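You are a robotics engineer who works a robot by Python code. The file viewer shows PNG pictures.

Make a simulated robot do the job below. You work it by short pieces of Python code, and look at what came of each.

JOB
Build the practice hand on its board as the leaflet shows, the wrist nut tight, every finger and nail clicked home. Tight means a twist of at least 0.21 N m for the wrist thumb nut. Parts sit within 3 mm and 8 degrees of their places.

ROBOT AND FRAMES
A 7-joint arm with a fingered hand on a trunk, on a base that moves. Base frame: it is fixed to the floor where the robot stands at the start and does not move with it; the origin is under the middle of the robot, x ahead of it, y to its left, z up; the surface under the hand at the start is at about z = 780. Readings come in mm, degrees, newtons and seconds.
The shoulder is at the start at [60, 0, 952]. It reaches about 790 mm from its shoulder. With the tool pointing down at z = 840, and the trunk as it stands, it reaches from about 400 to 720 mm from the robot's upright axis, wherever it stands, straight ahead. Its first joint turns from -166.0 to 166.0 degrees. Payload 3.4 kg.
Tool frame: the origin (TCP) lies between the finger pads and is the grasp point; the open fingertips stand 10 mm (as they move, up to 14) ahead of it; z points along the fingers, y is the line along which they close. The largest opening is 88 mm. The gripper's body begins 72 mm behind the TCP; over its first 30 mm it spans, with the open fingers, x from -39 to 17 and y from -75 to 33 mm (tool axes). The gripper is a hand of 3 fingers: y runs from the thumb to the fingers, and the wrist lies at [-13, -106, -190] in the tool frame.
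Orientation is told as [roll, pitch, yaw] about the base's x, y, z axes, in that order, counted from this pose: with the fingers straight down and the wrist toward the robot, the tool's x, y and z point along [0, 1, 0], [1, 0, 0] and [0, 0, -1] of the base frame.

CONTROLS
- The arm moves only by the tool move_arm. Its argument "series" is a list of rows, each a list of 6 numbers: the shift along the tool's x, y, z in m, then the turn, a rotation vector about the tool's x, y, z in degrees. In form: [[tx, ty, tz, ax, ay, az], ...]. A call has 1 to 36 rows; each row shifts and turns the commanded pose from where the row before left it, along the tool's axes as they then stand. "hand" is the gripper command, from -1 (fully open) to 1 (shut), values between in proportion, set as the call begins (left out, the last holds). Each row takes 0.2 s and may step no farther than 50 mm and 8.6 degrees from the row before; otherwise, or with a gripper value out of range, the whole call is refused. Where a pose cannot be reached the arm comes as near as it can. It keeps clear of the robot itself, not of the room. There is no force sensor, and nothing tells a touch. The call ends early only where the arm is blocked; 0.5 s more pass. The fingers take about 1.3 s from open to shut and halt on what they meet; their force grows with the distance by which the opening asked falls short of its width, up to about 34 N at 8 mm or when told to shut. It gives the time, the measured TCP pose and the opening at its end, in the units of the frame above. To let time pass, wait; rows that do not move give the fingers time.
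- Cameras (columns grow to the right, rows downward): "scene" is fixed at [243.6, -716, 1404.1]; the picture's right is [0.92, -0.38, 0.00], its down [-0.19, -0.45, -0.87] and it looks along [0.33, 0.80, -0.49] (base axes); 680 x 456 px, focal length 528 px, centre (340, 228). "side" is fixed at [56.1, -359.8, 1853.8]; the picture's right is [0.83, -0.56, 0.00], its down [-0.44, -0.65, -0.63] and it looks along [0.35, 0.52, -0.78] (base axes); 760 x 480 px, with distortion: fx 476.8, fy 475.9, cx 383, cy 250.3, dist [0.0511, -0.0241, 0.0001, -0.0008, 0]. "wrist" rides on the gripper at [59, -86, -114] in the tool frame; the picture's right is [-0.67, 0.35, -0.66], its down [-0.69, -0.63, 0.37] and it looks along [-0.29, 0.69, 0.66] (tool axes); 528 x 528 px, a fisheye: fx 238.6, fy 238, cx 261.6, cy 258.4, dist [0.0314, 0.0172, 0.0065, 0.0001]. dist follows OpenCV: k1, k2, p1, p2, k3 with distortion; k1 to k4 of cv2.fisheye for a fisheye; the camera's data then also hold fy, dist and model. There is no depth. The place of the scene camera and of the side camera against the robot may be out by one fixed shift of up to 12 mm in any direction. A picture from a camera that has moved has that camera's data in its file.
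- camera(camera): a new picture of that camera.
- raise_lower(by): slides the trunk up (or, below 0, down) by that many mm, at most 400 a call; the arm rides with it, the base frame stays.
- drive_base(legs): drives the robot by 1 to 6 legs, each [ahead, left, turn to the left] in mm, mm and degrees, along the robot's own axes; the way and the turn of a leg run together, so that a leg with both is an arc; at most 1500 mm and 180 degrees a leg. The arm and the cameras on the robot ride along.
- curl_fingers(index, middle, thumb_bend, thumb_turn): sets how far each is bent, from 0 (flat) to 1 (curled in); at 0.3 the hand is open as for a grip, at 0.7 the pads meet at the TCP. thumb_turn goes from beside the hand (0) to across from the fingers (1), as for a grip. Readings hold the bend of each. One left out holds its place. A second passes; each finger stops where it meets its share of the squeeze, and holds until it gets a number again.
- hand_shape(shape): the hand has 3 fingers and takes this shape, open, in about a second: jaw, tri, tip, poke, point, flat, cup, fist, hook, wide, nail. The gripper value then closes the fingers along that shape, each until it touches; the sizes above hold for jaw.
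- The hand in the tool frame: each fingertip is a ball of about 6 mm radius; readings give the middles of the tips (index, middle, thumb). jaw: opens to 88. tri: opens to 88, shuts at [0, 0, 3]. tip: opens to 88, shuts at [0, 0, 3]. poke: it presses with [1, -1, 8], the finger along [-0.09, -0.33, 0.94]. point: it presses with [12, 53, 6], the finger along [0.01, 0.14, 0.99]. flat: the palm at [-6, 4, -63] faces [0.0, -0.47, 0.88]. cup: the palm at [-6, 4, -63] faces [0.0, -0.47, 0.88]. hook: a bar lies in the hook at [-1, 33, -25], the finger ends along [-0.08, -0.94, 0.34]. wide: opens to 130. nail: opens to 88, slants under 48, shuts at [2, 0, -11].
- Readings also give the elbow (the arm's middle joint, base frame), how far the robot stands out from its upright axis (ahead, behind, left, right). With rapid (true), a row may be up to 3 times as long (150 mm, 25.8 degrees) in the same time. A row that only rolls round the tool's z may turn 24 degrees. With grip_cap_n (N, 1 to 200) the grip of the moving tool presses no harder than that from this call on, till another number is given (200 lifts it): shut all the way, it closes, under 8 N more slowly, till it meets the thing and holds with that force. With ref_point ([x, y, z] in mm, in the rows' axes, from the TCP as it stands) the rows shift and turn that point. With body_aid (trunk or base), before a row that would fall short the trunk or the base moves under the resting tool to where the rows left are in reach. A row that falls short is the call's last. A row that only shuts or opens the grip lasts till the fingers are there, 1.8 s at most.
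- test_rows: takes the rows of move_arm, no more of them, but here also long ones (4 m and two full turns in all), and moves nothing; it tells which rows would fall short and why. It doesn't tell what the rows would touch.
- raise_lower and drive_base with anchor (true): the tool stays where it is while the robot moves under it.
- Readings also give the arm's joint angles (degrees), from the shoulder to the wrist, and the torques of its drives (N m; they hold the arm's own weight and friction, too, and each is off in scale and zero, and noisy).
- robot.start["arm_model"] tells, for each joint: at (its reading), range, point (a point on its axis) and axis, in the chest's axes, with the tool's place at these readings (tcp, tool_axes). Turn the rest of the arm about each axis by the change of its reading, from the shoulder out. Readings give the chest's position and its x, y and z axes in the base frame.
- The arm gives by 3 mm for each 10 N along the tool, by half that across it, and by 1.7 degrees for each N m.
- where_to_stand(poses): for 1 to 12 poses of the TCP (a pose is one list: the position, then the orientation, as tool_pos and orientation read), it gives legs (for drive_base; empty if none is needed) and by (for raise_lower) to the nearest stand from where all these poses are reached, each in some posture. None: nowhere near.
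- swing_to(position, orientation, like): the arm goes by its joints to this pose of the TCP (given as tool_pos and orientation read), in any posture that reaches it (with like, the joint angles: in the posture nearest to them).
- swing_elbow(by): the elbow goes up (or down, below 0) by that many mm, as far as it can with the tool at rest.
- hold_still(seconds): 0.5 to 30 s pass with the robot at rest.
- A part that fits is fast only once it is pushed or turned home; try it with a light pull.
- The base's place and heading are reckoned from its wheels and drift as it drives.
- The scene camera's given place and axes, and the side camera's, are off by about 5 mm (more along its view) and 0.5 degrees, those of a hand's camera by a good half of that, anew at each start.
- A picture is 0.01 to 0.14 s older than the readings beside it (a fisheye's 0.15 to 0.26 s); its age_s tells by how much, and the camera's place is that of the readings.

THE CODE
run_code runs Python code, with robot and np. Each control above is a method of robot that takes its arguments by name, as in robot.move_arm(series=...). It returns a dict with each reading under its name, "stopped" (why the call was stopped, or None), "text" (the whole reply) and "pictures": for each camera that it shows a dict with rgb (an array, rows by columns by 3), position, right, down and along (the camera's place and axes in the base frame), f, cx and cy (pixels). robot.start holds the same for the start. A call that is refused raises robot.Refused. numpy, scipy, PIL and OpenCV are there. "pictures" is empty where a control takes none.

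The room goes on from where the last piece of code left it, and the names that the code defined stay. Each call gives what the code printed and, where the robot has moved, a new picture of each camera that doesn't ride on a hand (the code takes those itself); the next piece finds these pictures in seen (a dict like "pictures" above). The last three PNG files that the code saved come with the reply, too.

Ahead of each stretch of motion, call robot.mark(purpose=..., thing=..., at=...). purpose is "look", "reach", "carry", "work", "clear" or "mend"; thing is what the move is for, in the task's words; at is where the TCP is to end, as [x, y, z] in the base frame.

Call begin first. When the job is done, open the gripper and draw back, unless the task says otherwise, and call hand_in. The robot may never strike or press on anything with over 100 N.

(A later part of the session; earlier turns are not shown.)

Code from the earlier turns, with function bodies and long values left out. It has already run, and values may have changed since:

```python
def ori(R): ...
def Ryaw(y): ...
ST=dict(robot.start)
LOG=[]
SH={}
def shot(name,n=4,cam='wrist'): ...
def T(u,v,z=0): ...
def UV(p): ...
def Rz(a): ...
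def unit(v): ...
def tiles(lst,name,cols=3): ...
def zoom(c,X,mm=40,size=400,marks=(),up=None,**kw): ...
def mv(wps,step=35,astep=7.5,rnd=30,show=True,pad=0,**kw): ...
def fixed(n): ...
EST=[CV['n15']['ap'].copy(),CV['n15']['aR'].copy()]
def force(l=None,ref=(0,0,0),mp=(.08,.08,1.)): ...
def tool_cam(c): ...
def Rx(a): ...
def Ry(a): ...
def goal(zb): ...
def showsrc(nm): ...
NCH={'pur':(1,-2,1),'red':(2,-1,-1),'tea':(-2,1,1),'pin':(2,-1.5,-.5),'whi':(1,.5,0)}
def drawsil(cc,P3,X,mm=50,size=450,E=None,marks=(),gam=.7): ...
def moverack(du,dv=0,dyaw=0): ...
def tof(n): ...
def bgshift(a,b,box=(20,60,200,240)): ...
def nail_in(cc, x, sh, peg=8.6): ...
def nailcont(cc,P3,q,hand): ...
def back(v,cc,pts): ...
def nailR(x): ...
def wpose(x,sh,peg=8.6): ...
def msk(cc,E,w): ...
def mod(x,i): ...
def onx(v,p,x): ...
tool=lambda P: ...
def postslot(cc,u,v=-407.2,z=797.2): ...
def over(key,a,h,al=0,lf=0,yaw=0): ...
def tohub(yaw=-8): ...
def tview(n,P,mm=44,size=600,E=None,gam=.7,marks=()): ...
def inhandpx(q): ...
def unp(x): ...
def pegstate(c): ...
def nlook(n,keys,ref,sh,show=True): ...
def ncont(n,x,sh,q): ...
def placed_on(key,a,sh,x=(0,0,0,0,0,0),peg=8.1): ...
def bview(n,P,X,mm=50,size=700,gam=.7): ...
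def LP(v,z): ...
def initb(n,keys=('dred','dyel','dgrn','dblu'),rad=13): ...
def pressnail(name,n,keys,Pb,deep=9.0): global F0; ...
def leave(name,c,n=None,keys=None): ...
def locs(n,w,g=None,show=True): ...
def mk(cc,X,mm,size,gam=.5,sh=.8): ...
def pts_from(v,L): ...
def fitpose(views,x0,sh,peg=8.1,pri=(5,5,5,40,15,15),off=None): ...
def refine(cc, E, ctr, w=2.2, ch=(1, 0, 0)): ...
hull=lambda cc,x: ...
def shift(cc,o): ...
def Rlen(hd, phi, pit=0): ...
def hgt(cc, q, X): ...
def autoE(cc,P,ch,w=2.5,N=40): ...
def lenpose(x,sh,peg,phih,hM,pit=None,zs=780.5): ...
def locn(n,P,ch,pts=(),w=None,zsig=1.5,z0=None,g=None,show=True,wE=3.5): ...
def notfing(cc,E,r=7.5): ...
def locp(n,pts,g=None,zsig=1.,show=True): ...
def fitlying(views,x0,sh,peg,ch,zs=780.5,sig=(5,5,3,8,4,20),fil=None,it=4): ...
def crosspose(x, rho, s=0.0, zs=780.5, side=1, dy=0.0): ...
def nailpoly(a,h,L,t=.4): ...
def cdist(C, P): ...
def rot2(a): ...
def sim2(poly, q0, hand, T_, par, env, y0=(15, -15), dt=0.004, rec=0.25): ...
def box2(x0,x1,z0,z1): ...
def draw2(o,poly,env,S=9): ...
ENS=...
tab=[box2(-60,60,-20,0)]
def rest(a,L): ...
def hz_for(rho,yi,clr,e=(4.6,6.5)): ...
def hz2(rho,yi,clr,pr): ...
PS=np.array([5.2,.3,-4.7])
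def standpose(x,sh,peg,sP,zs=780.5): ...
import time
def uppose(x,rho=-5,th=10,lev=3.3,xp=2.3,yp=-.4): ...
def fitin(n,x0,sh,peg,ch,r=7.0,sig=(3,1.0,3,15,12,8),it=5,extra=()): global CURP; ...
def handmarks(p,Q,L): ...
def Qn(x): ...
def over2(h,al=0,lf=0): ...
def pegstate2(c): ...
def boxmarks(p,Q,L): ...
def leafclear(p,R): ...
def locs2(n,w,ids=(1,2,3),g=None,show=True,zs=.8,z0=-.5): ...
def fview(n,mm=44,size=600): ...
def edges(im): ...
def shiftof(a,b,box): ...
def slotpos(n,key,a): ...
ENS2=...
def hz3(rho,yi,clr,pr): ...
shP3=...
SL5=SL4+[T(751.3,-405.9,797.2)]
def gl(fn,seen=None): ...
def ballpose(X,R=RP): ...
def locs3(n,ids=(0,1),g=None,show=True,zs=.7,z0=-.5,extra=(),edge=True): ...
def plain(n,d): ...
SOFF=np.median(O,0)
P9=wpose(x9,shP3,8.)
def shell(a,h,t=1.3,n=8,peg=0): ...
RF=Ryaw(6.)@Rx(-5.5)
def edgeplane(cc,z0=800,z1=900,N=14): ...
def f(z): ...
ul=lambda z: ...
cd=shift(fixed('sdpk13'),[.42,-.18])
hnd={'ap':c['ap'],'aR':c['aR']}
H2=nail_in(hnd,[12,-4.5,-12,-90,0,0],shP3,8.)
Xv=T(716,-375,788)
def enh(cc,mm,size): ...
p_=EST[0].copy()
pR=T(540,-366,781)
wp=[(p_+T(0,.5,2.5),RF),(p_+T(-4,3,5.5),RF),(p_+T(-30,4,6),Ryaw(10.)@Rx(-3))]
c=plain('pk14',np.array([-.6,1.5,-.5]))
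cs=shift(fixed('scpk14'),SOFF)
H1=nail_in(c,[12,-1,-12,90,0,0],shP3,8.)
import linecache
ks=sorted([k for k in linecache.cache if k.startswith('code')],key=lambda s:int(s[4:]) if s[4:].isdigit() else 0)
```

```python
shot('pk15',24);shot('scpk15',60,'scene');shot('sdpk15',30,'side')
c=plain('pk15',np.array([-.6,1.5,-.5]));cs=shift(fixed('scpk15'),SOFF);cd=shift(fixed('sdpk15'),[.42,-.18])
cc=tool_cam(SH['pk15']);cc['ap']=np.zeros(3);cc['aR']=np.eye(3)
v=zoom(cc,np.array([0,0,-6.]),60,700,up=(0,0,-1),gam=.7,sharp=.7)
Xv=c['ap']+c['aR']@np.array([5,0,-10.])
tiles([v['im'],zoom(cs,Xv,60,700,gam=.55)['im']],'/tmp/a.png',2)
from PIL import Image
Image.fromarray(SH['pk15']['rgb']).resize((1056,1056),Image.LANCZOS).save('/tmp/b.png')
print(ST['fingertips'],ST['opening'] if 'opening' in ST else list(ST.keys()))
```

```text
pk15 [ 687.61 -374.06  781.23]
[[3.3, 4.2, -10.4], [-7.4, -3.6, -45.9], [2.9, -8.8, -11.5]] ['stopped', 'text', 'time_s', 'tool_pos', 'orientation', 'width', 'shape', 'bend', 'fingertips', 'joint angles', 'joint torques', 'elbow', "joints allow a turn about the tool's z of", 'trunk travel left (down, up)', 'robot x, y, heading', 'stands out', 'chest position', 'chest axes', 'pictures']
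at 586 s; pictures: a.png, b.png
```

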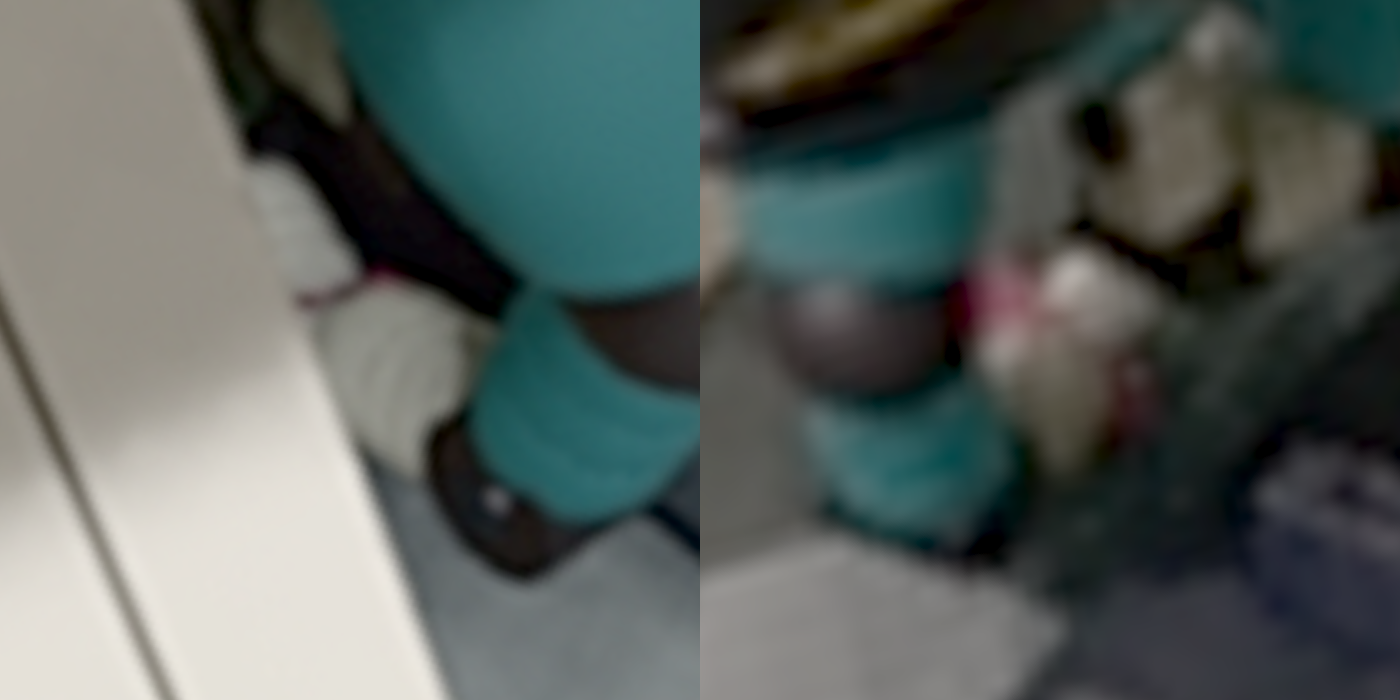

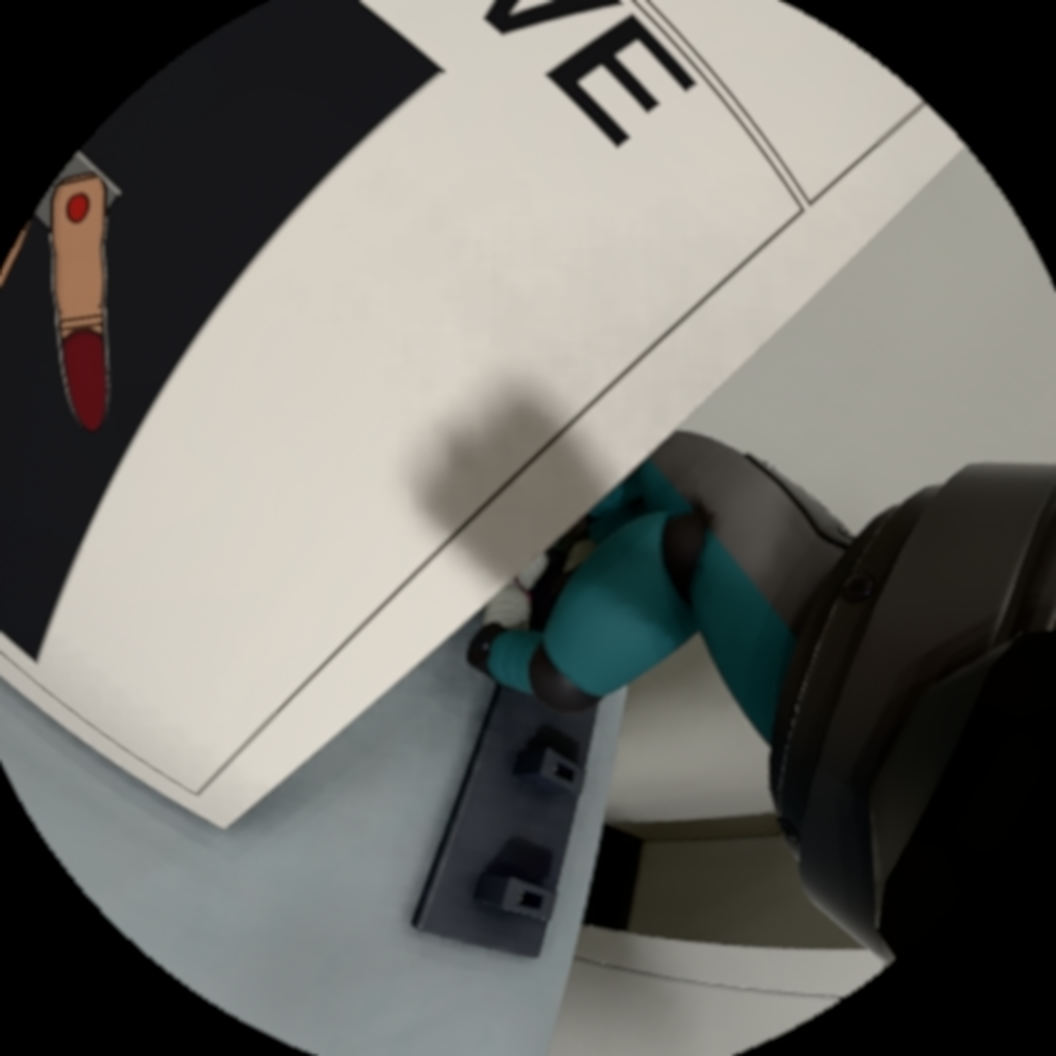

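```python
robot.mark(purpose='carry',thing='pink nail',at=[float(v_) for v_ in T(540,-366,782)])
RC=Ryaw(10.)@Rx(-3)
wp=[(T(660,-371,782),RC),(T(600,-368,782),RC),(T(540,-366,782),RC)]
for p_,R_ in wp: print(leafclear(p_,R_))
print(leafclear(*EST))
mv(wp,step=16,rnd=10,pad=2)
shot('pk16',24);shot('scpk16',60,'scene');shot('sdpk16',30,'side')
c=plain('pk16',np.array([-.6,1.5,-.5]));cs=shift(fixed('scpk16'),SOFF);cd=shift(fixed('sdpk16'),[.42,-.18])
cc=tool_cam(SH['pk16']);cc['ap']=np.zeros(3);cc['aR']=np.eye(3)
v=zoom(cc,np.array([5,0,-8.]),50,700,up=(0,0,-1),gam=.7,sharp=.7)
Xv=c['ap']+c['aR']@np.array([5,0,-10.])
tiles([v['im'],zoom(cs,Xv,60,700,gam=.55)['im']],'/tmp/a.png',2)
print(ST['fingertips'])
```

```text
[63.5 86.5 13.3]
[115.6 135.8  58.4]
[167.7 186.5 108.3]
[39.2 65.5  0.6]
t 588.3 pos [607.4, -229.6, 783.2] ori [0.2, -3.2, 8.9] w 0.0 stop None 
  q [-14.1, 15.0, -12.8, 128.9, 11.8, -3.6, -5.5] base [136.3, -351.4, 12.0] trunk [-426.0, 164.0]
pk16 [ 540.25 -363.69  782.42]
[[3.3, 4.2, -10.4], [-7.4, -3.6, -45.9], [2.9, -8.8, -11.5]]
at 588 s; pictures: scene, side, a.png
```

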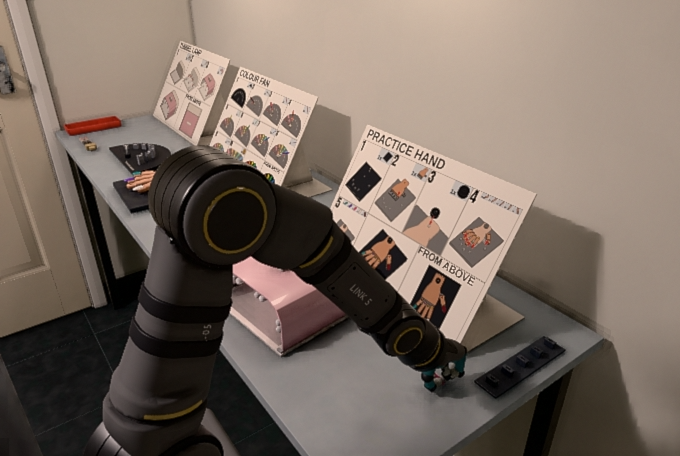

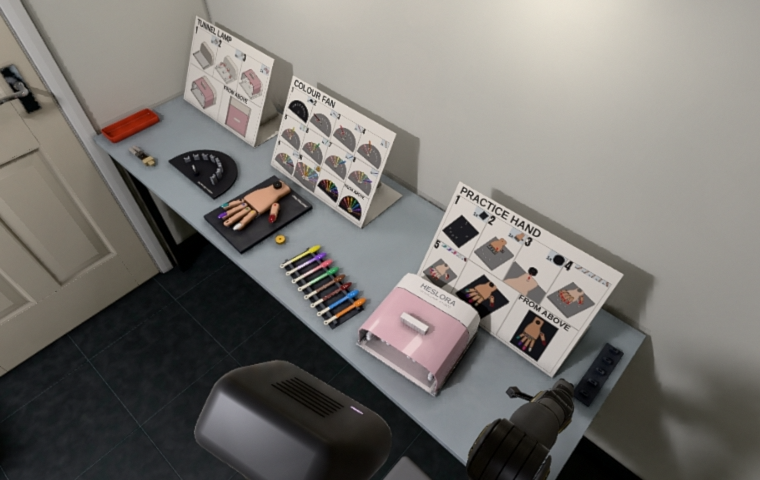

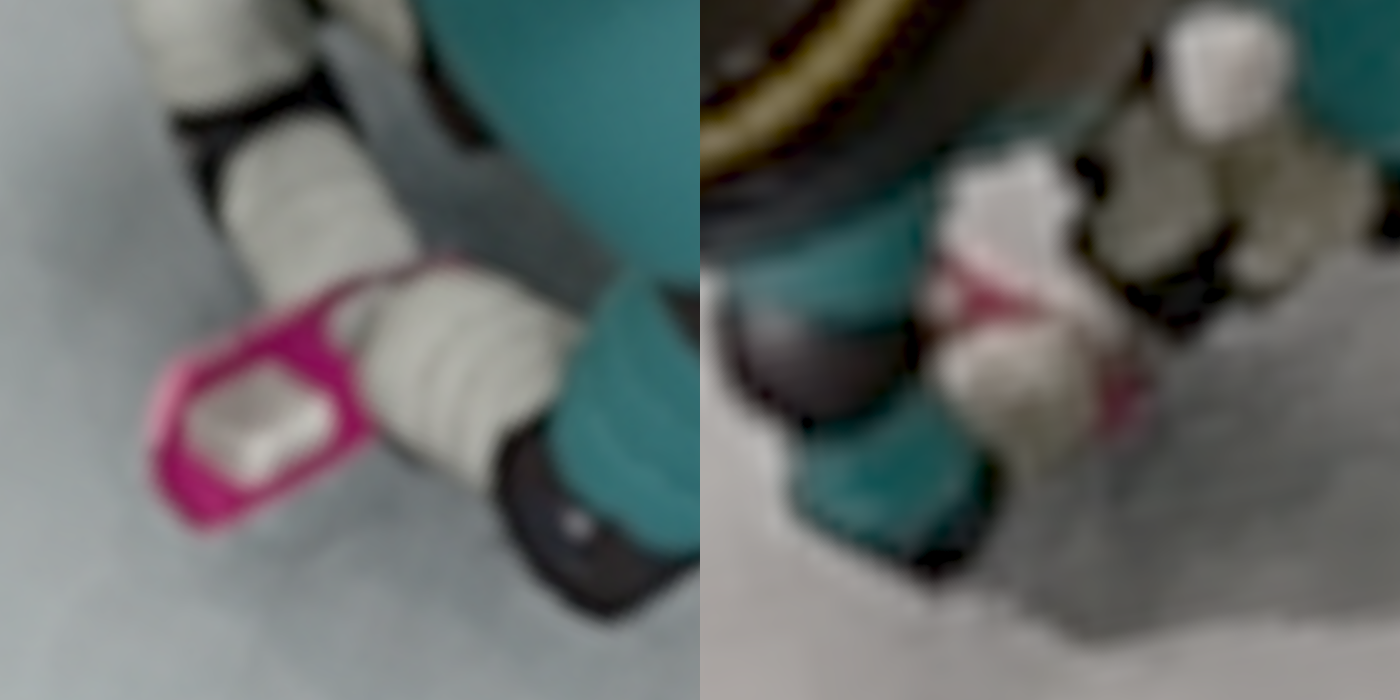

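```python
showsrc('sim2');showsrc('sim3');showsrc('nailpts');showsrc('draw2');print(shP3,ENS[0],len(ENS),ENS2[0],len(ENS2),tab,PS)
res=[]
for x0 in([13,-4.5,-12,-90,0,0],[13,-3.5,-10,-110,0,0],[13,-4.5,-12,-70,0,0]):
    res.append(fitin('pk16',x0,shP3,8.,NCH['pin'],sig=(4,1.5,4,20,15,10),it=6))
tiles([tview('pk16',r[1],mm=56,size=560,E=r[2]) for r in res],'/tmp/a.png',3)
```

```text
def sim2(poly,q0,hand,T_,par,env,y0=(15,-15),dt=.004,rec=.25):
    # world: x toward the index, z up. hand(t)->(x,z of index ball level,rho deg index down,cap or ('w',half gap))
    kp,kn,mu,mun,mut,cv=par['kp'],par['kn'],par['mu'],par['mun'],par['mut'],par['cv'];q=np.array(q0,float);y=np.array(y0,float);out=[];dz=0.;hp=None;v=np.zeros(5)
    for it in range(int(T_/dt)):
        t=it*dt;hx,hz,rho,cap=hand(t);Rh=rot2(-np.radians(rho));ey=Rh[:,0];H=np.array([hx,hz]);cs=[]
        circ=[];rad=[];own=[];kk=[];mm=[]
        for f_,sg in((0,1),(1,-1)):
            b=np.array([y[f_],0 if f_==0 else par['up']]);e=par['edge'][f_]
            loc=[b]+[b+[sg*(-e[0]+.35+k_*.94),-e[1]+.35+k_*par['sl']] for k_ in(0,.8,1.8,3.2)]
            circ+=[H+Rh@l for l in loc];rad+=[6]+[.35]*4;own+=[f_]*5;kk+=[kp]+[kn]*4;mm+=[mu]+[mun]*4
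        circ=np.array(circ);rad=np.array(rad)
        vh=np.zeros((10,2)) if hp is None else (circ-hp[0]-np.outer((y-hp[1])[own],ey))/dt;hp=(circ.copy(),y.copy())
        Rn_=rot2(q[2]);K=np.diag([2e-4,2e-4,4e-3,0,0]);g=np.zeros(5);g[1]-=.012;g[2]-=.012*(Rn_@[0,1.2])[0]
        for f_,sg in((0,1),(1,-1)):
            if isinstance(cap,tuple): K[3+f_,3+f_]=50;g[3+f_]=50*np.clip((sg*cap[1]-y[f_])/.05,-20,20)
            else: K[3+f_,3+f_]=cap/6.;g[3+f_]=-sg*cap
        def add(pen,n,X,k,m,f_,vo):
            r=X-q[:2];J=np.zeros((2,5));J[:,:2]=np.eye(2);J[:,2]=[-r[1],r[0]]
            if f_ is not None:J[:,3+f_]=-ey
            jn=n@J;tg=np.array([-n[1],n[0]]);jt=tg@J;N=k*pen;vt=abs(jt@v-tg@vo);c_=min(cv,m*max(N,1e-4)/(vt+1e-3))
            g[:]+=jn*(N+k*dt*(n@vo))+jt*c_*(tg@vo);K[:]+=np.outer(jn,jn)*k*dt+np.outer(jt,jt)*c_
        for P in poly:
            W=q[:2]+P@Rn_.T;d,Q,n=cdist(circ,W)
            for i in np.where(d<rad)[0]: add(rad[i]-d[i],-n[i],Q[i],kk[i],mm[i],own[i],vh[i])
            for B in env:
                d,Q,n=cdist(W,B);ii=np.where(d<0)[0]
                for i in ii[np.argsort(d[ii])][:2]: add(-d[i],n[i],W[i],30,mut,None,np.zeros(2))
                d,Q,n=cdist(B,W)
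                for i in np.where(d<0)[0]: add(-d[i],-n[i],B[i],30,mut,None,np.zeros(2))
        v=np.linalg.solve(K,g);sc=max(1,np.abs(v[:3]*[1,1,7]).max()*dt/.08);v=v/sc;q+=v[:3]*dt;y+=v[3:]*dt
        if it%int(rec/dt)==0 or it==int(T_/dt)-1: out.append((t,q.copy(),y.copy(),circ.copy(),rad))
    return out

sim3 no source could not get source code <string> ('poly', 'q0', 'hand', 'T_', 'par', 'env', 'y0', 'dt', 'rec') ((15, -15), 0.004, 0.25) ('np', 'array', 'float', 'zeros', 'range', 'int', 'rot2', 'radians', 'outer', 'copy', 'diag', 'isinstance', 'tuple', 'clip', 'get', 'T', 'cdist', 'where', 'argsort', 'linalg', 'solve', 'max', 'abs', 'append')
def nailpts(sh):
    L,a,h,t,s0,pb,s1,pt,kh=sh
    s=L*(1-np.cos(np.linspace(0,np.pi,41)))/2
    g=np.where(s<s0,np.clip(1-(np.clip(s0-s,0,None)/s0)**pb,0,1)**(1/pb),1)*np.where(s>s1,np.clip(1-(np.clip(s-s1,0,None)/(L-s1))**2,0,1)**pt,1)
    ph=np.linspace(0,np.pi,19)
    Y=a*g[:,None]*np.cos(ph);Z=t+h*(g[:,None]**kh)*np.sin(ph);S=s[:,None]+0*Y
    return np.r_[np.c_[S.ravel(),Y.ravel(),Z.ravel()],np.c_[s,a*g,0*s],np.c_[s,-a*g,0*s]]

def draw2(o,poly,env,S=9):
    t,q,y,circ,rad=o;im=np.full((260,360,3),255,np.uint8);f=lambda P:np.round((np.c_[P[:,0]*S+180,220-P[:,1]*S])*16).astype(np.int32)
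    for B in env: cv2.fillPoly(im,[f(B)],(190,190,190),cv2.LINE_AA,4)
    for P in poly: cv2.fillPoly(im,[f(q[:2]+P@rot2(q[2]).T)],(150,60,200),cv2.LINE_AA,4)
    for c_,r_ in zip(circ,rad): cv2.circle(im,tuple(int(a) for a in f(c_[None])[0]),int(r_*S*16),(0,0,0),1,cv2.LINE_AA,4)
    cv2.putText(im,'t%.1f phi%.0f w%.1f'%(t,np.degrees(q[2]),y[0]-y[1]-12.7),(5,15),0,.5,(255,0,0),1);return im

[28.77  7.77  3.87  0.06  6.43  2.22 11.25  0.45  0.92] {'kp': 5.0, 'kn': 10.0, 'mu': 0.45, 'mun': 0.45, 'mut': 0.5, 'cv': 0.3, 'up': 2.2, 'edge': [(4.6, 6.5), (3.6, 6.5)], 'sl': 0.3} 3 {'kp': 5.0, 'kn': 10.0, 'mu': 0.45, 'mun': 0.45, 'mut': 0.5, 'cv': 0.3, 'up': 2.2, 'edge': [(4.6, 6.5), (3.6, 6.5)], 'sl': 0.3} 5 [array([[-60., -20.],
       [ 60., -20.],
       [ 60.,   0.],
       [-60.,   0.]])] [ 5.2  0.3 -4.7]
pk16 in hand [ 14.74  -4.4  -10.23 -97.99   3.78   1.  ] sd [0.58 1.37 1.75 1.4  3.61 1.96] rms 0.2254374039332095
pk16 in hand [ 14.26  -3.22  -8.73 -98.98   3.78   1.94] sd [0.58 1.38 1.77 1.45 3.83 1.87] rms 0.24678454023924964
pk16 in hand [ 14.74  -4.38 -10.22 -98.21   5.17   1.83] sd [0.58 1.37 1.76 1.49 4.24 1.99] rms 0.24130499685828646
at 588 s; pictures: a.png
```

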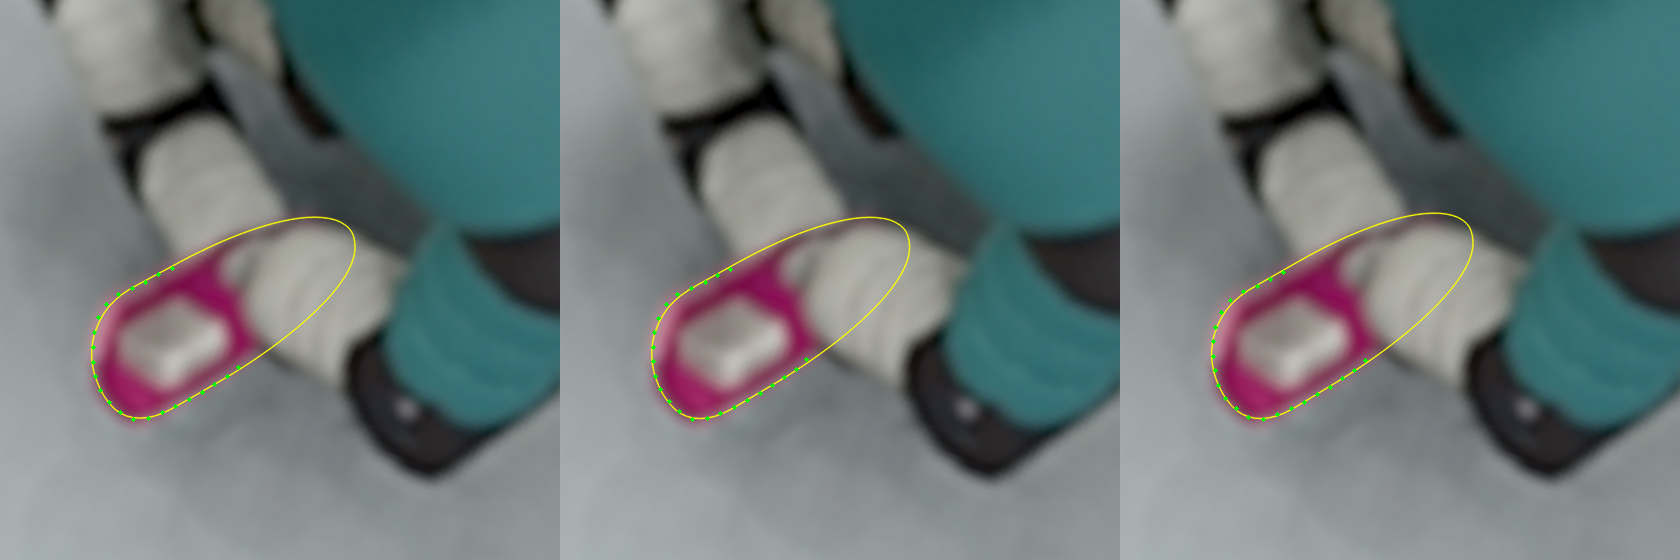

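```python
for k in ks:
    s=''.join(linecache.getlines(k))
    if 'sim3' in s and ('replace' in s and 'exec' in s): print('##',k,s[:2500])
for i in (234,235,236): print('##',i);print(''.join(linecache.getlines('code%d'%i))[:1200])
seen_={}
for l in LOG:
    if l.get('shape')=='nail' and l['width']<50: seen_[round(l['width'])]=(l['fingertips'][0],l['fingertips'][2])
for k in sorted(seen_): print(k,seen_[k])
```

```text
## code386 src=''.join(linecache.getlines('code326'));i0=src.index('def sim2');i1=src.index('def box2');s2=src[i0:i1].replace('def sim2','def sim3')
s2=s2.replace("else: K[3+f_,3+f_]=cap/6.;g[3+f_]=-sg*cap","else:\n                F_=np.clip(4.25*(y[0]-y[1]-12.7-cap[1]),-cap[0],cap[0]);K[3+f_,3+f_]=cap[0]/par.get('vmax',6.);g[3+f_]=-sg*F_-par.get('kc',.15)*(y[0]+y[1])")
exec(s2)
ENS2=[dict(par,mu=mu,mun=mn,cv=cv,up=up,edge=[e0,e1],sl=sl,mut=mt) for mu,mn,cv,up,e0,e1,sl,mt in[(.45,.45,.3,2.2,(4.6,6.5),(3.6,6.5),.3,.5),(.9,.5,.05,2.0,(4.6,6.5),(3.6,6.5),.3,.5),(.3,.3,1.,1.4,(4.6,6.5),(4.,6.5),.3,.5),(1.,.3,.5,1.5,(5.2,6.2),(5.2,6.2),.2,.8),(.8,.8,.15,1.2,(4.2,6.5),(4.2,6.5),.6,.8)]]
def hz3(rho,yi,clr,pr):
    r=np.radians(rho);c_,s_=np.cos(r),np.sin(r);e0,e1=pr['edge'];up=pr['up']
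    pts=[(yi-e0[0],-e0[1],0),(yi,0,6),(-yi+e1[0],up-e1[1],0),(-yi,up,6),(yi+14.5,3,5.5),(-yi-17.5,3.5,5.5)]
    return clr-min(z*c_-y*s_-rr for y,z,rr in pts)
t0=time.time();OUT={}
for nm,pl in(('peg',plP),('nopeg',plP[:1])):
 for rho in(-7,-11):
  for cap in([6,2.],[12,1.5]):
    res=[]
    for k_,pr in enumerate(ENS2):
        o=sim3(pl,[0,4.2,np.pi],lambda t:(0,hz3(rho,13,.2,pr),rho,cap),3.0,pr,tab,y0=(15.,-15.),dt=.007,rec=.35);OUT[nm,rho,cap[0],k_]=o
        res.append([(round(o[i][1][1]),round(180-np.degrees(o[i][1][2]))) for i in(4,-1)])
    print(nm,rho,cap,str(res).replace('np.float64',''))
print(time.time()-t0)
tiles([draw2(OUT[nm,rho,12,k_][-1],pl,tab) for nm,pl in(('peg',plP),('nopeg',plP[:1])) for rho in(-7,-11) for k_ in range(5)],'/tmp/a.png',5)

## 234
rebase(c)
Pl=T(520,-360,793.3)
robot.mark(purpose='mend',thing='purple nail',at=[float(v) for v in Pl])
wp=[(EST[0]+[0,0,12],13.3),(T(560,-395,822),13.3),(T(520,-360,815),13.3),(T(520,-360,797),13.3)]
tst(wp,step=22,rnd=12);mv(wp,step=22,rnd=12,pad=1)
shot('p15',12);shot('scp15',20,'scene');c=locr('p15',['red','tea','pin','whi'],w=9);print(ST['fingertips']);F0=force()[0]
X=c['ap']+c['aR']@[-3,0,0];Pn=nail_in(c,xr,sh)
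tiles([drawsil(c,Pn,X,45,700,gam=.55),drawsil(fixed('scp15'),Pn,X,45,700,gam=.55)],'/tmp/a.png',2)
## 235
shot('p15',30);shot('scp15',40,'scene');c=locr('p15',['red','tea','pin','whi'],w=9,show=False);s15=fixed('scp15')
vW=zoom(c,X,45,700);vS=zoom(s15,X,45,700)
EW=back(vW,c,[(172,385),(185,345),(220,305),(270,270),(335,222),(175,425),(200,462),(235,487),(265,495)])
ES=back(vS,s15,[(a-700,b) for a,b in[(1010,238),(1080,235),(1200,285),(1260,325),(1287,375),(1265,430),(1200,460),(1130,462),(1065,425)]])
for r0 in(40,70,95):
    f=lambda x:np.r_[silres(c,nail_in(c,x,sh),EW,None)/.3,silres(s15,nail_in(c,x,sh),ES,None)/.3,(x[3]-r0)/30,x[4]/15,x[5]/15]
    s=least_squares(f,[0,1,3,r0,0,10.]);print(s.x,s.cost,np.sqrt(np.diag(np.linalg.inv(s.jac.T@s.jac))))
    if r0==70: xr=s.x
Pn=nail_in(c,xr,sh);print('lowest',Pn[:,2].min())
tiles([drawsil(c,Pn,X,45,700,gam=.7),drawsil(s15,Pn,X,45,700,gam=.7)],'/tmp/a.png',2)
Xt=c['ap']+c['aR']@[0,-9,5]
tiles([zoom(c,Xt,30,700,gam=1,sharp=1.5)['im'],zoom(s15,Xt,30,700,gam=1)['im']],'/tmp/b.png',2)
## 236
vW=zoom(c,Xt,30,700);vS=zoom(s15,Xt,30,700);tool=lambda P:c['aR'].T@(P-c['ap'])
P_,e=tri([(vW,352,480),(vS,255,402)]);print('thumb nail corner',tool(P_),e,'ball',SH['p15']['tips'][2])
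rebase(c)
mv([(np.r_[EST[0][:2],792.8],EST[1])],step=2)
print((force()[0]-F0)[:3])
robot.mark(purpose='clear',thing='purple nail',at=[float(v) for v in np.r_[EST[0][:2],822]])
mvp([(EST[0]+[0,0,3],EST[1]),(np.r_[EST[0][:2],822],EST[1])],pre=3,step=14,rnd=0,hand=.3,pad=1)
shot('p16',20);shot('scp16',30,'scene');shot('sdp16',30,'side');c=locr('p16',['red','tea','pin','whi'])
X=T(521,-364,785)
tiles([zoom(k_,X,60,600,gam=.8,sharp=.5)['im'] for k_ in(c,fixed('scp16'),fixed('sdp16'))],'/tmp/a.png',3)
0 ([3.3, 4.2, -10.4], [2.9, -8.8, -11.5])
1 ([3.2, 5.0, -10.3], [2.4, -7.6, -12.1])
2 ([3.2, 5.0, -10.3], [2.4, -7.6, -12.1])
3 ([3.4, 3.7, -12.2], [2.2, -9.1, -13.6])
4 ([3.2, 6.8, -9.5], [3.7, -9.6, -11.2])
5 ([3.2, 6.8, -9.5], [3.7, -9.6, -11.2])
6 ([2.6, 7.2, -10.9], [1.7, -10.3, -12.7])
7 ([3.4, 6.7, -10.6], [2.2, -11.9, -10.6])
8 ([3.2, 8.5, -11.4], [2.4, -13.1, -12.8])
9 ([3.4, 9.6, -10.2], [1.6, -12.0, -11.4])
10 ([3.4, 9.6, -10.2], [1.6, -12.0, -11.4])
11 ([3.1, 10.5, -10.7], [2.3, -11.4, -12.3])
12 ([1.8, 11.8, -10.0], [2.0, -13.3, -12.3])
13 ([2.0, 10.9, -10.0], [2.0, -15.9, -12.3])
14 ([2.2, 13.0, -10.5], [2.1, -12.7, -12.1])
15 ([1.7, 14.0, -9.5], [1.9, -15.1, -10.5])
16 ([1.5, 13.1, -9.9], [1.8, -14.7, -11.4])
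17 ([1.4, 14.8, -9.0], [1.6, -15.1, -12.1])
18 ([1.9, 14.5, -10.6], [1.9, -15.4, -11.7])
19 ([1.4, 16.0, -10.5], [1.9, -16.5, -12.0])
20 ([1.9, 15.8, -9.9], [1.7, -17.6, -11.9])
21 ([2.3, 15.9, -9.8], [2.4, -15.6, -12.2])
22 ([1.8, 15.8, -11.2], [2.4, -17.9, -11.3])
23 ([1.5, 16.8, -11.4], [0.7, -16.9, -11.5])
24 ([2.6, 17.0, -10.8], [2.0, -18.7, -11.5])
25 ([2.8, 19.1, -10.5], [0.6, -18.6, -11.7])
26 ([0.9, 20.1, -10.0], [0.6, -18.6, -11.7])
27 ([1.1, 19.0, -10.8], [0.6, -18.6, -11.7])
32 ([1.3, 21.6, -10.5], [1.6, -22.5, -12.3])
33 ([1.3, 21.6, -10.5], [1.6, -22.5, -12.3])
at 588 s; pictures: none, as the robot has not moved
```

```python
xk=np.array([14.7,-4.2,-10.,-98,4,1.5]);h0={'ap':np.zeros(3),'aR':np.eye(3)};Pk=nail_in(h0,xk,shP3,8.)
dome=np.array([[-1,0,0],[0,1,0],[0,0,-1.]])@Rz(xk[5])@Ry(-xk[4])@Rx(xk[3])[:,2]
for th in(0,-10,-15,-20,-25):
  for rho in(-12,-16,-20,-24,-28):
    R=Ryaw(10.)@Ry(th)@Rx(rho);zn=(Pk@R.T)[:,2].min();zt=-zn+.3
    kn=lambda w:zt+(R@np.array([2,min(-8.8,-7-w/2)-17.3,-13.5]))[2]-6
    print(th,rho,'tcp h %.1f'%zt,'lean %.0f'%np.degrees(np.arcsin((R@dome)[2])),'knuckle w0 %.1f w10 %.1f w30 %.1f'%(kn(0),kn(10),kn(30)),'rim at pinch %.1f'%(zt+(R@np.array([3,-5.3,-3.2]))[2]),'cam %.0f'%(zt+(R@np.array([62.5,-94,-122.]))[2]-20))
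```

```text
0 -12 tcp h -0.7 lean 4 knuckle w0 1.0 w10 0.4 w30 -1.7 rim at pinch 1.3 cam 79
0 -16 tcp h -0.3 lean 8 knuckle w0 -0.6 w10 -1.4 w30 -4.2 rim at pinch 1.3 cam 71
0 -20 tcp h 0.1 lean 12 knuckle w0 -2.2 w10 -3.3 w30 -6.7 rim at pinch 1.3 cam 63
0 -24 tcp h 0.5 lean 16 knuckle w0 -3.8 w10 -5.1 w30 -9.2 rim at pinch 1.2 cam 54
0 -28 tcp h 0.9 lean 20 knuckle w0 -5.5 w10 -7.0 w30 -11.7 rim at pinch 1.2 cam 44
-10 -12 tcp h 2.2 lean 4 knuckle w0 3.5 w10 2.9 w30 0.8 rim at pinch 3.7 cam 70
-10 -16 tcp h 2.6 lean 8 knuckle w0 1.9 w10 1.1 w30 -1.6 rim at pinch 3.7 cam 62
-10 -20 tcp h 3.0 lean 12 knuckle w0 0.4 w10 -0.7 w30 -4.1 rim at pinch 3.7 cam 53
-10 -24 tcp h 3.4 lean 16 knuckle w0 -1.3 w10 -2.5 w30 -6.6 rim at pinch 3.6 cam 45
-10 -28 tcp h 3.8 lean 20 knuckle w0 -2.9 w10 -4.4 w30 -9.0 rim at pinch 3.6 cam 36
-15 -12 tcp h 3.8 lean 4 knuckle w0 4.7 w10 4.1 w30 2.1 rim at pinch 4.9 cam 64
-15 -16 tcp h 4.1 lean 7 knuckle w0 3.2 w10 2.4 w30 -0.3 rim at pinch 4.9 cam 56
-15 -20 tcp h 4.5 lean 11 knuckle w0 1.6 w10 0.6 w30 -2.7 rim at pinch 4.9 cam 48
-15 -24 tcp h 4.9 lean 15 knuckle w0 0.1 w10 -1.2 w30 -5.1 rim at pinch 4.9 cam 39
-15 -28 tcp h 5.3 lean 19 knuckle w0 -1.5 w10 -3.0 w30 -7.5 rim at pinch 4.9 cam 31
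-20 -12 tcp h 5.3 lean 3 knuckle w0 5.9 w10 5.3 w30 3.3 rim at pinch 6.2 cam 58
-20 -16 tcp h 5.7 lean 7 knuckle w0 4.4 w10 3.6 w30 1.0 rim at pinch 6.2 cam 50
-20 -20 tcp h 6.1 lean 11 knuckle w0 2.9 w10 1.9 w30 -1.3 rim at pinch 6.1 cam 42
-20 -24 tcp h 6.4 lean 15 knuckle w0 1.4 w10 0.1 w30 -3.7 rim at pinch 6.1 cam 34
-20 -28 tcp h 6.8 lean 18 knuckle w0 -0.2 w10 -1.6 w30 -6.0 rim at pinch 6.1 cam 25
-25 -12 tcp h 6.8 lean 3 knuckle w0 7.1 w10 6.4 w30 4.6 rim at pinch 7.4 cam 51
-25 -16 tcp h 7.2 lean 7 knuckle w0 5.6 w10 4.8 w30 2.3 rim at pinch 7.4 cam 44
-25 -20 tcp h 7.6 lean 10 knuckle w0 4.1 w10 3.2 w30 0.1 rim at pinch 7.4 cam 36
-25 -24 tcp h 8.0 lean 14 knuckle w0 2.7 w10 1.5 w30 -2.2 rim at pinch 7.4 cam 28
-25 -28 tcp h 8.3 lean 18 knuckle w0 1.2 w10 -0.2 w30 -4.4 rim at pinch 7.4 cam 20
at 588 s; pictures: none, as the robot has not moved
```

```python
t0=time.time();OUT={}
plS=shell(7.4,3.87,t=1.0,n=6)
def run(pr,rho,drag,press,cap,w1,lead):
    z0=7.6+1.0
    def hand(t):
        x=-drag*np.clip((t-.9)/.8,0,1);z=z0-(1.0+press)*np.clip((t-.5)/.6,0,1)
        if t<1.9: return (x,z,rho,[cap,-3.])
        x-=5.5*np.clip((t-1.9-lead)/.3,0,1)
        return (x,z,rho,('w',6.35+w1/2))
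    return sim3(plS,[-3.2,z0-.2,np.radians(-98-rho)],hand,2.8,dict(pr,vmax=15.),tab,y0=(7.5,-6.9),dt=.006,rec=.2)
for rho in(-9,):
  for drag,press,cap in((0,.3,2),(5,.5,1.5),(5,1.2,1.5)):
   for lead in(.25,):
    res=[]
    for k_,pr in enumerate(ENS2):
        o=run(pr,rho,drag,press,cap,5,lead);OUT[drag,press,k_]=o
        res.append([round(90+np.degrees(o[i][1][2])) for i in(2,9,11,-1)])
    print(rho,drag,press,cap,lead,res)
print(time.time()-t0)
tiles([draw2(OUT[d_,p_,k_][i],plS,tab) for d_,p_,k_ in((0,.3,0),(5,1.2,0),(5,1.2,1),(5,1.2,4)) for i in(2,9,11,-1)],'/tmp/a.png',4)
```

```text
-9 0 0.3 2 0.25 [[-6, -4, -17, 11], [-6, -1, -17, 1], [-1, -1, -20, -1], [6, 12, 19, 21], [1, 12, 20, 22]]
-9 5 0.5 1.5 0.25 [[-6, -2, -13, 24], [-5, 1, -14, 5], [-2, 11, 20, 22], [6, 14, 21, 22], [1, 14, 22, 24]]
-9 5 1.2 1.5 0.25 [[-6, -4, -30, -20], [-5, 10, 14, 32], [-2, 0, 10, 34], [6, 19, 24, 25], [1, 19, 26, 27]]
26.36038088798523
at 588 s; pictures: a.png
```

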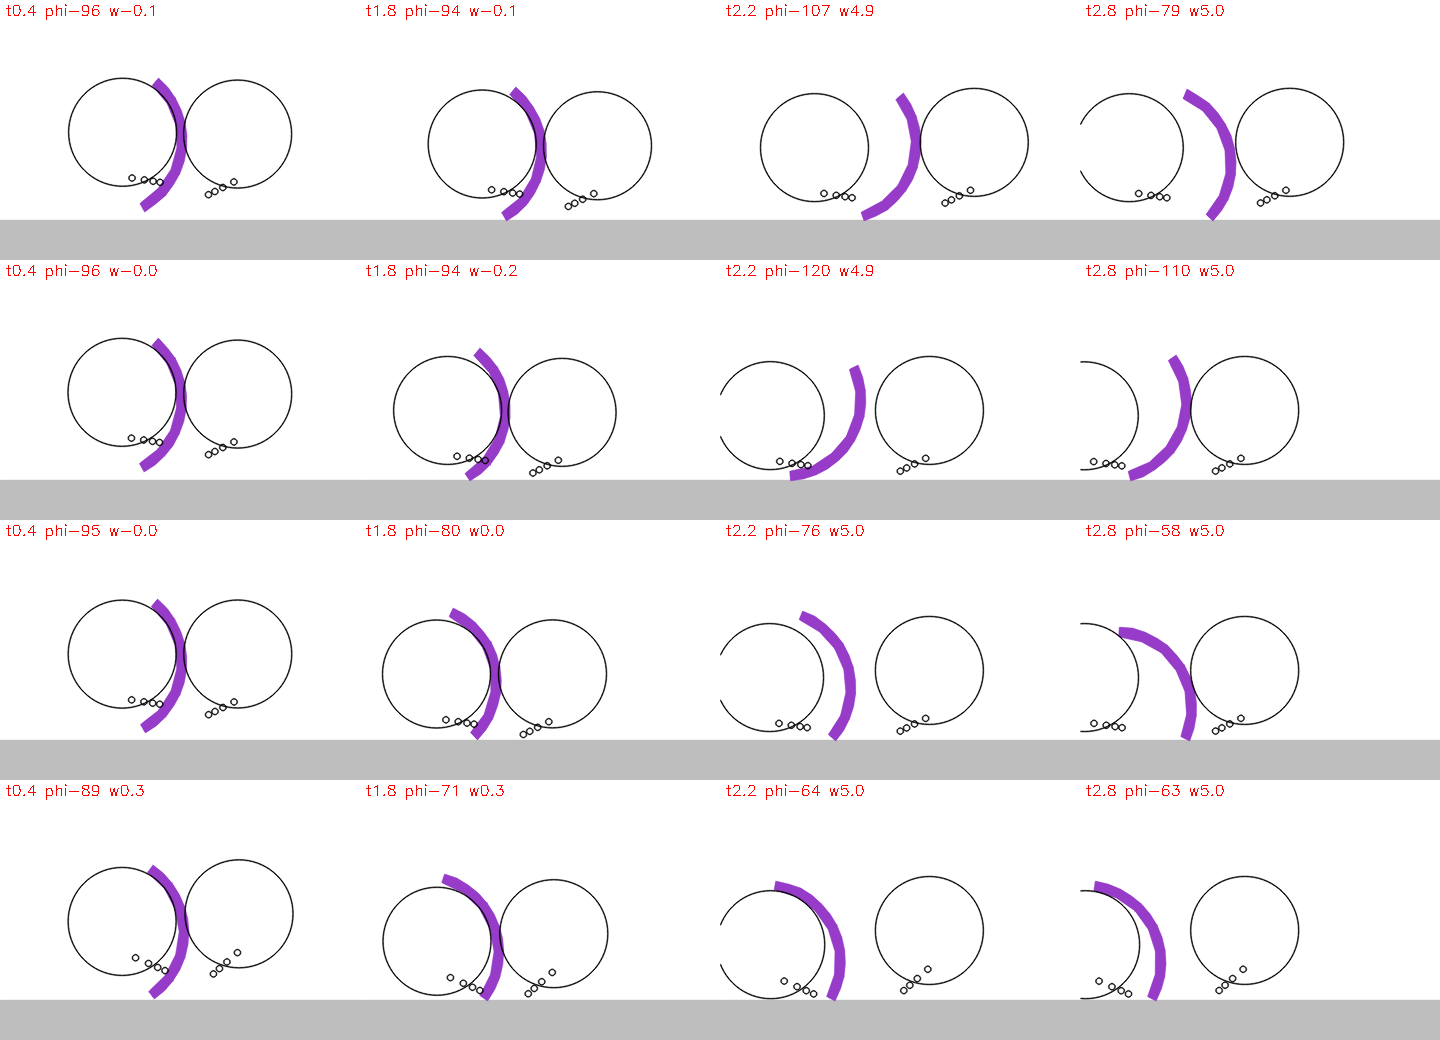

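```python
c=plain('pk16',np.array([-.6,1.5,-.5]))
c2=locs3('pk16',ids=(0,1),g=(c['ap'],c['aR']),edge=False,z0=-.4,zs=.6)
tiles([zoom(c2,T(620,-406,795),90,600,gam=.6,sharp=.8,marks=SL5)['im'],drawsil(shift(fixed('scpk16'),SOFF),nail_in(c2,xk,shP3,8.),c2['ap']+[0,0,10],60,600,gam=.6)],'/tmp/a.png',2)
print(UV(EST[0]),force()[0])
```

```text
pk16 [ 540.25 -363.69  782.42]
pk16 d [-18.15  -3.63   0.14   0.02  -0.26   0.  ] res [[0.35, -0.43], [-3.04, 2.74]] 
  at uv [ 521.99 -364.74  783.06] [ 0.12 -3.43  9.9 ]
[ 540. -366.  782.] [-1.87 -0.07  1.82 -0.01  0.01 -0.03]
at 588 s; pictures: a.png
```

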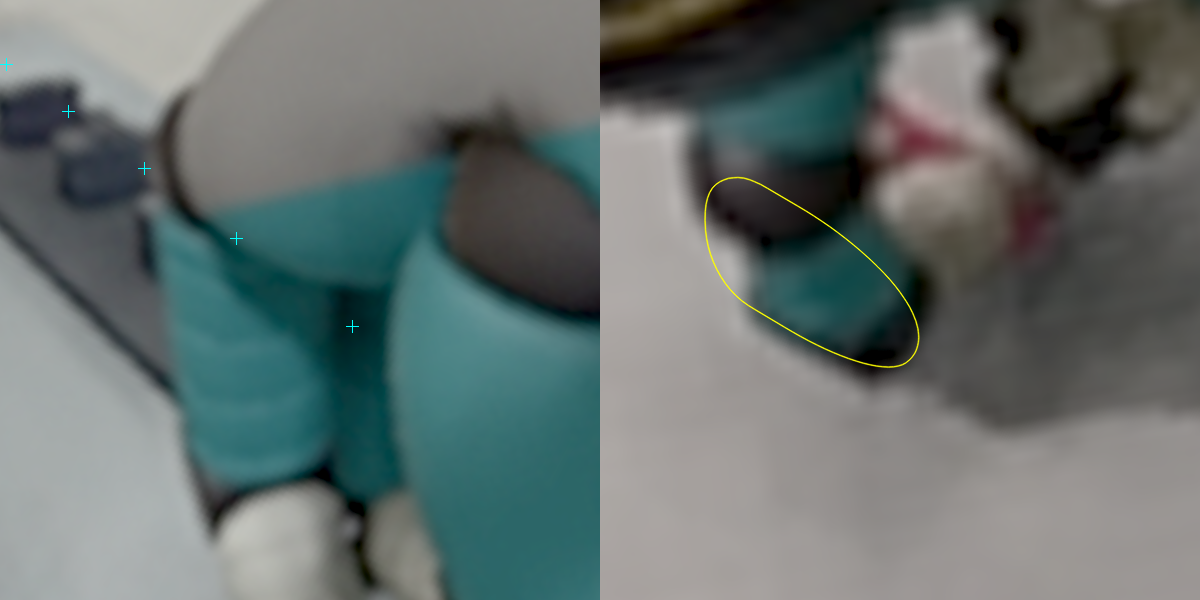

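```python
c=plain('pk16',np.array([-.6,1.5,-.5]));EST[0]=c['ap'].copy()
RL=Ryaw(10.)@Ry(3)@Rx(-9);zn=(Pk@RL.T)[:,2].min();eyh=unit(RL[:,1]*[1,1,0])
pL=T(539,-364,780.5-zn);print('touch',UV(pL),'knuckle',pL[2]+(RL@np.array([2,-26.1,-13.5]))[2]-6-780.5)
robot.mark(purpose='carry',thing='pink nail',at=[float(v_) for v_ in pL-5*eyh])
F0=force()[0]
wp=[(pL+[0,0,1.5],RL),(pL-1.5*eyh+[0,0,0],RL),(pL-6*eyh+[0,0,-.7],RL)]
mv(wp,step=1.8,astep=3.5,rnd=0,pad=2,hand=1,grip_cap_n=2)
shot('pk17',20);shot('scpk17',40,'scene');print(ST['fingertips'],(force()[0]-F0)[:3])
c=plain('pk17',np.array([-.6,1.5,-.5]))
x17,P17,E17=fitin('pk17',xk,shP3,8.,NCH['pin'],sig=(2,1.5,2,20,10,8),it=6)
tiles([tview('pk16',Pk,mm=56,size=560),tview('pk17',P17,mm=56,size=560,E=E17),drawsil(shift(fixed('scpk17'),SOFF),nail_in(c,x17,shP3,8.),c['ap']+[0,0,8],56,560,gam=.6)],'/tmp/a.png',3)
```

```text
pk16 [ 540.25 -363.69  782.42]
touch [ 539.   -364.    778.32] knuckle 1.1647021458504696
t 590.2 pos [601.6, -232.0, 776.7] ori [3.0, -8.9, 8.6] w 0.0 stop None 
  q [-0.6, 14.1, -0.1, 135.1, 2.8, -15.1, 2.1] base [136.3, -351.4, 12.0] trunk [-426.0, 164.0]
[[3.3, 4.2, -10.4], [-6.4, -3.8, -44.0], [2.0, -8.7, -11.3]] [-0.01  0.33  0.1 ]
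pk17 [ 533.73 -365.1   776.67]
pk17 in hand [ 14.86  -4.35  -9.49 -98.97   5.61   1.29] sd [0.46 1.07 1.38 1.25 3.43 1.62] rms 0.1718833616643561
at 590 s; pictures: scene, side, a.png
```

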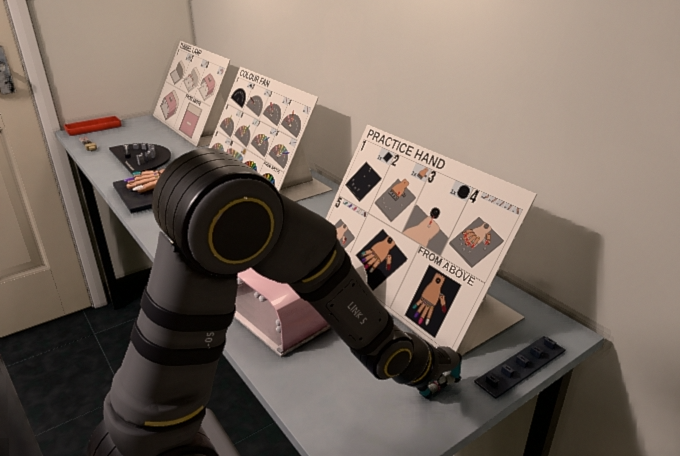

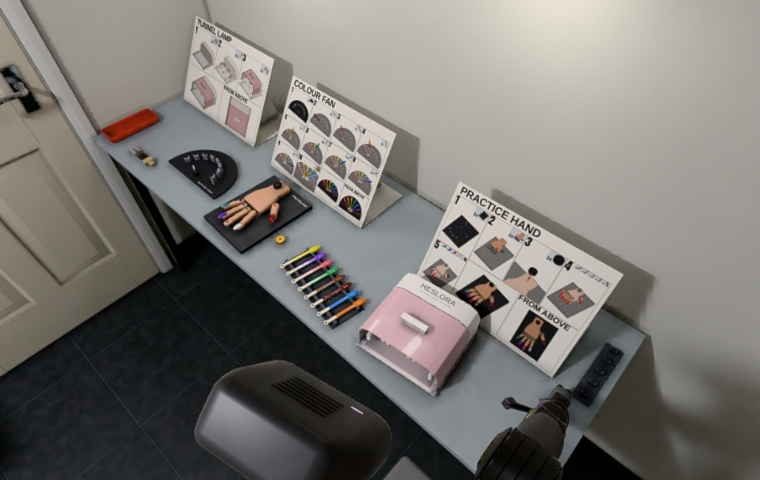

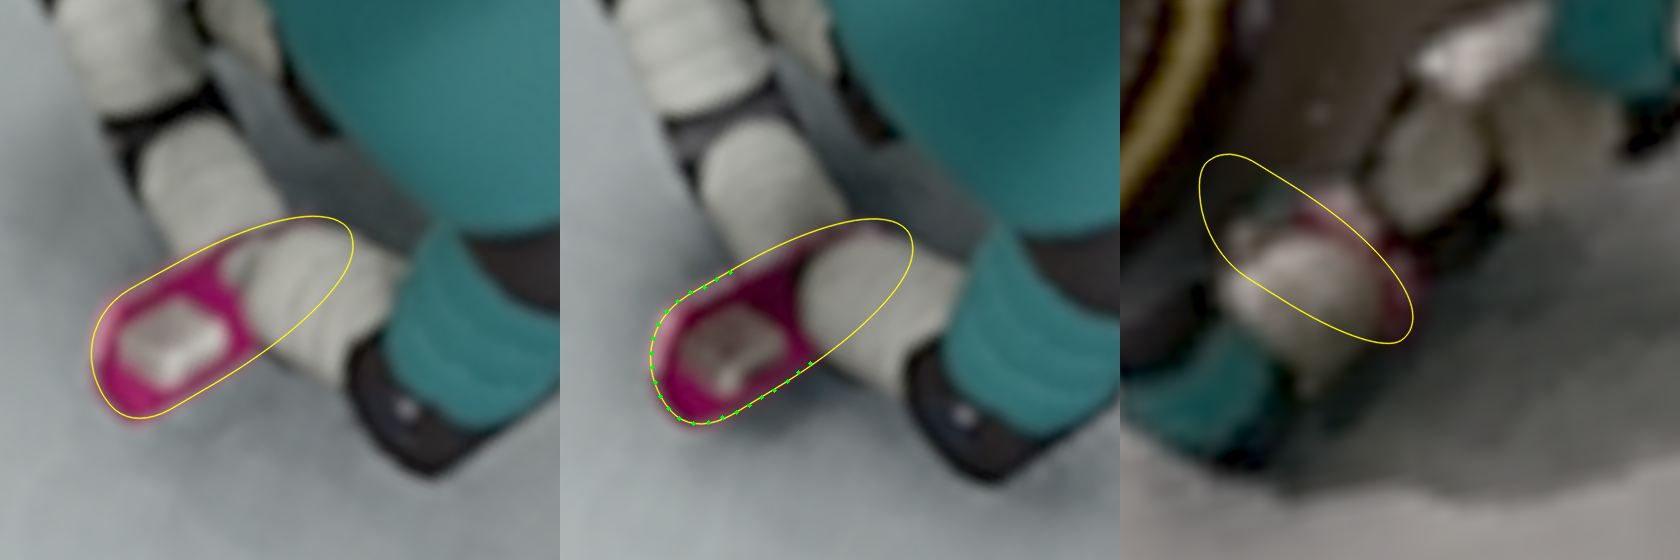

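```python
p_=EST[0].copy()
mv([(p_-1.5*eyh+[0,0,-1.0],RL),(p_-4.5*eyh+[0,0,-1.5],RL)],step=1.7,rnd=0,pad=2)
shot('pk18',20);shot('scpk18',40,'scene');print(ST['fingertips'],(force()[0]-F0)[:3])
c=plain('pk18',np.array([-.6,1.5,-.5]))
x18,P18,E18=fitin('pk18',x17,shP3,8.,NCH['pin'],sig=(2,1.5,2,20,10,8),it=6)
tiles([tview('pk17',P17,mm=56,size=560),tview('pk18',P17,mm=56,size=560,E=E18),drawsil(shift(fixed('scpk18'),SOFF),nail_in(c,x18,shP3,8.),c['ap']+[0,0,8],56,560,gam=.6)],'/tmp/a.png',3)
```

```text
t 591.4 pos [596.2, -231.1, 776.5] ori [3.0, -8.8, 8.6] w 0.0 stop None 
  q [-0.8, 13.6, -0.2, 136.1, 3.1, -15.7, 1.9] base [136.3, -351.4, 12.0] trunk [-426.0, 164.0]
[[3.3, 4.2, -10.4], [-6.4, -3.8, -44.0], [2.1, -9.1, -12.4]] [-0.33  0.23 -0.44]
pk18 [ 528.44 -363.46  776.21]
pk18 in hand [ 14.68  -4.16  -9.53 -99.18   6.49   1.2 ] sd [0.45 1.05 1.36 1.23 3.69 1.72] rms 0.20611704189389485
at 591 s; pictures: scene, side, a.png
```

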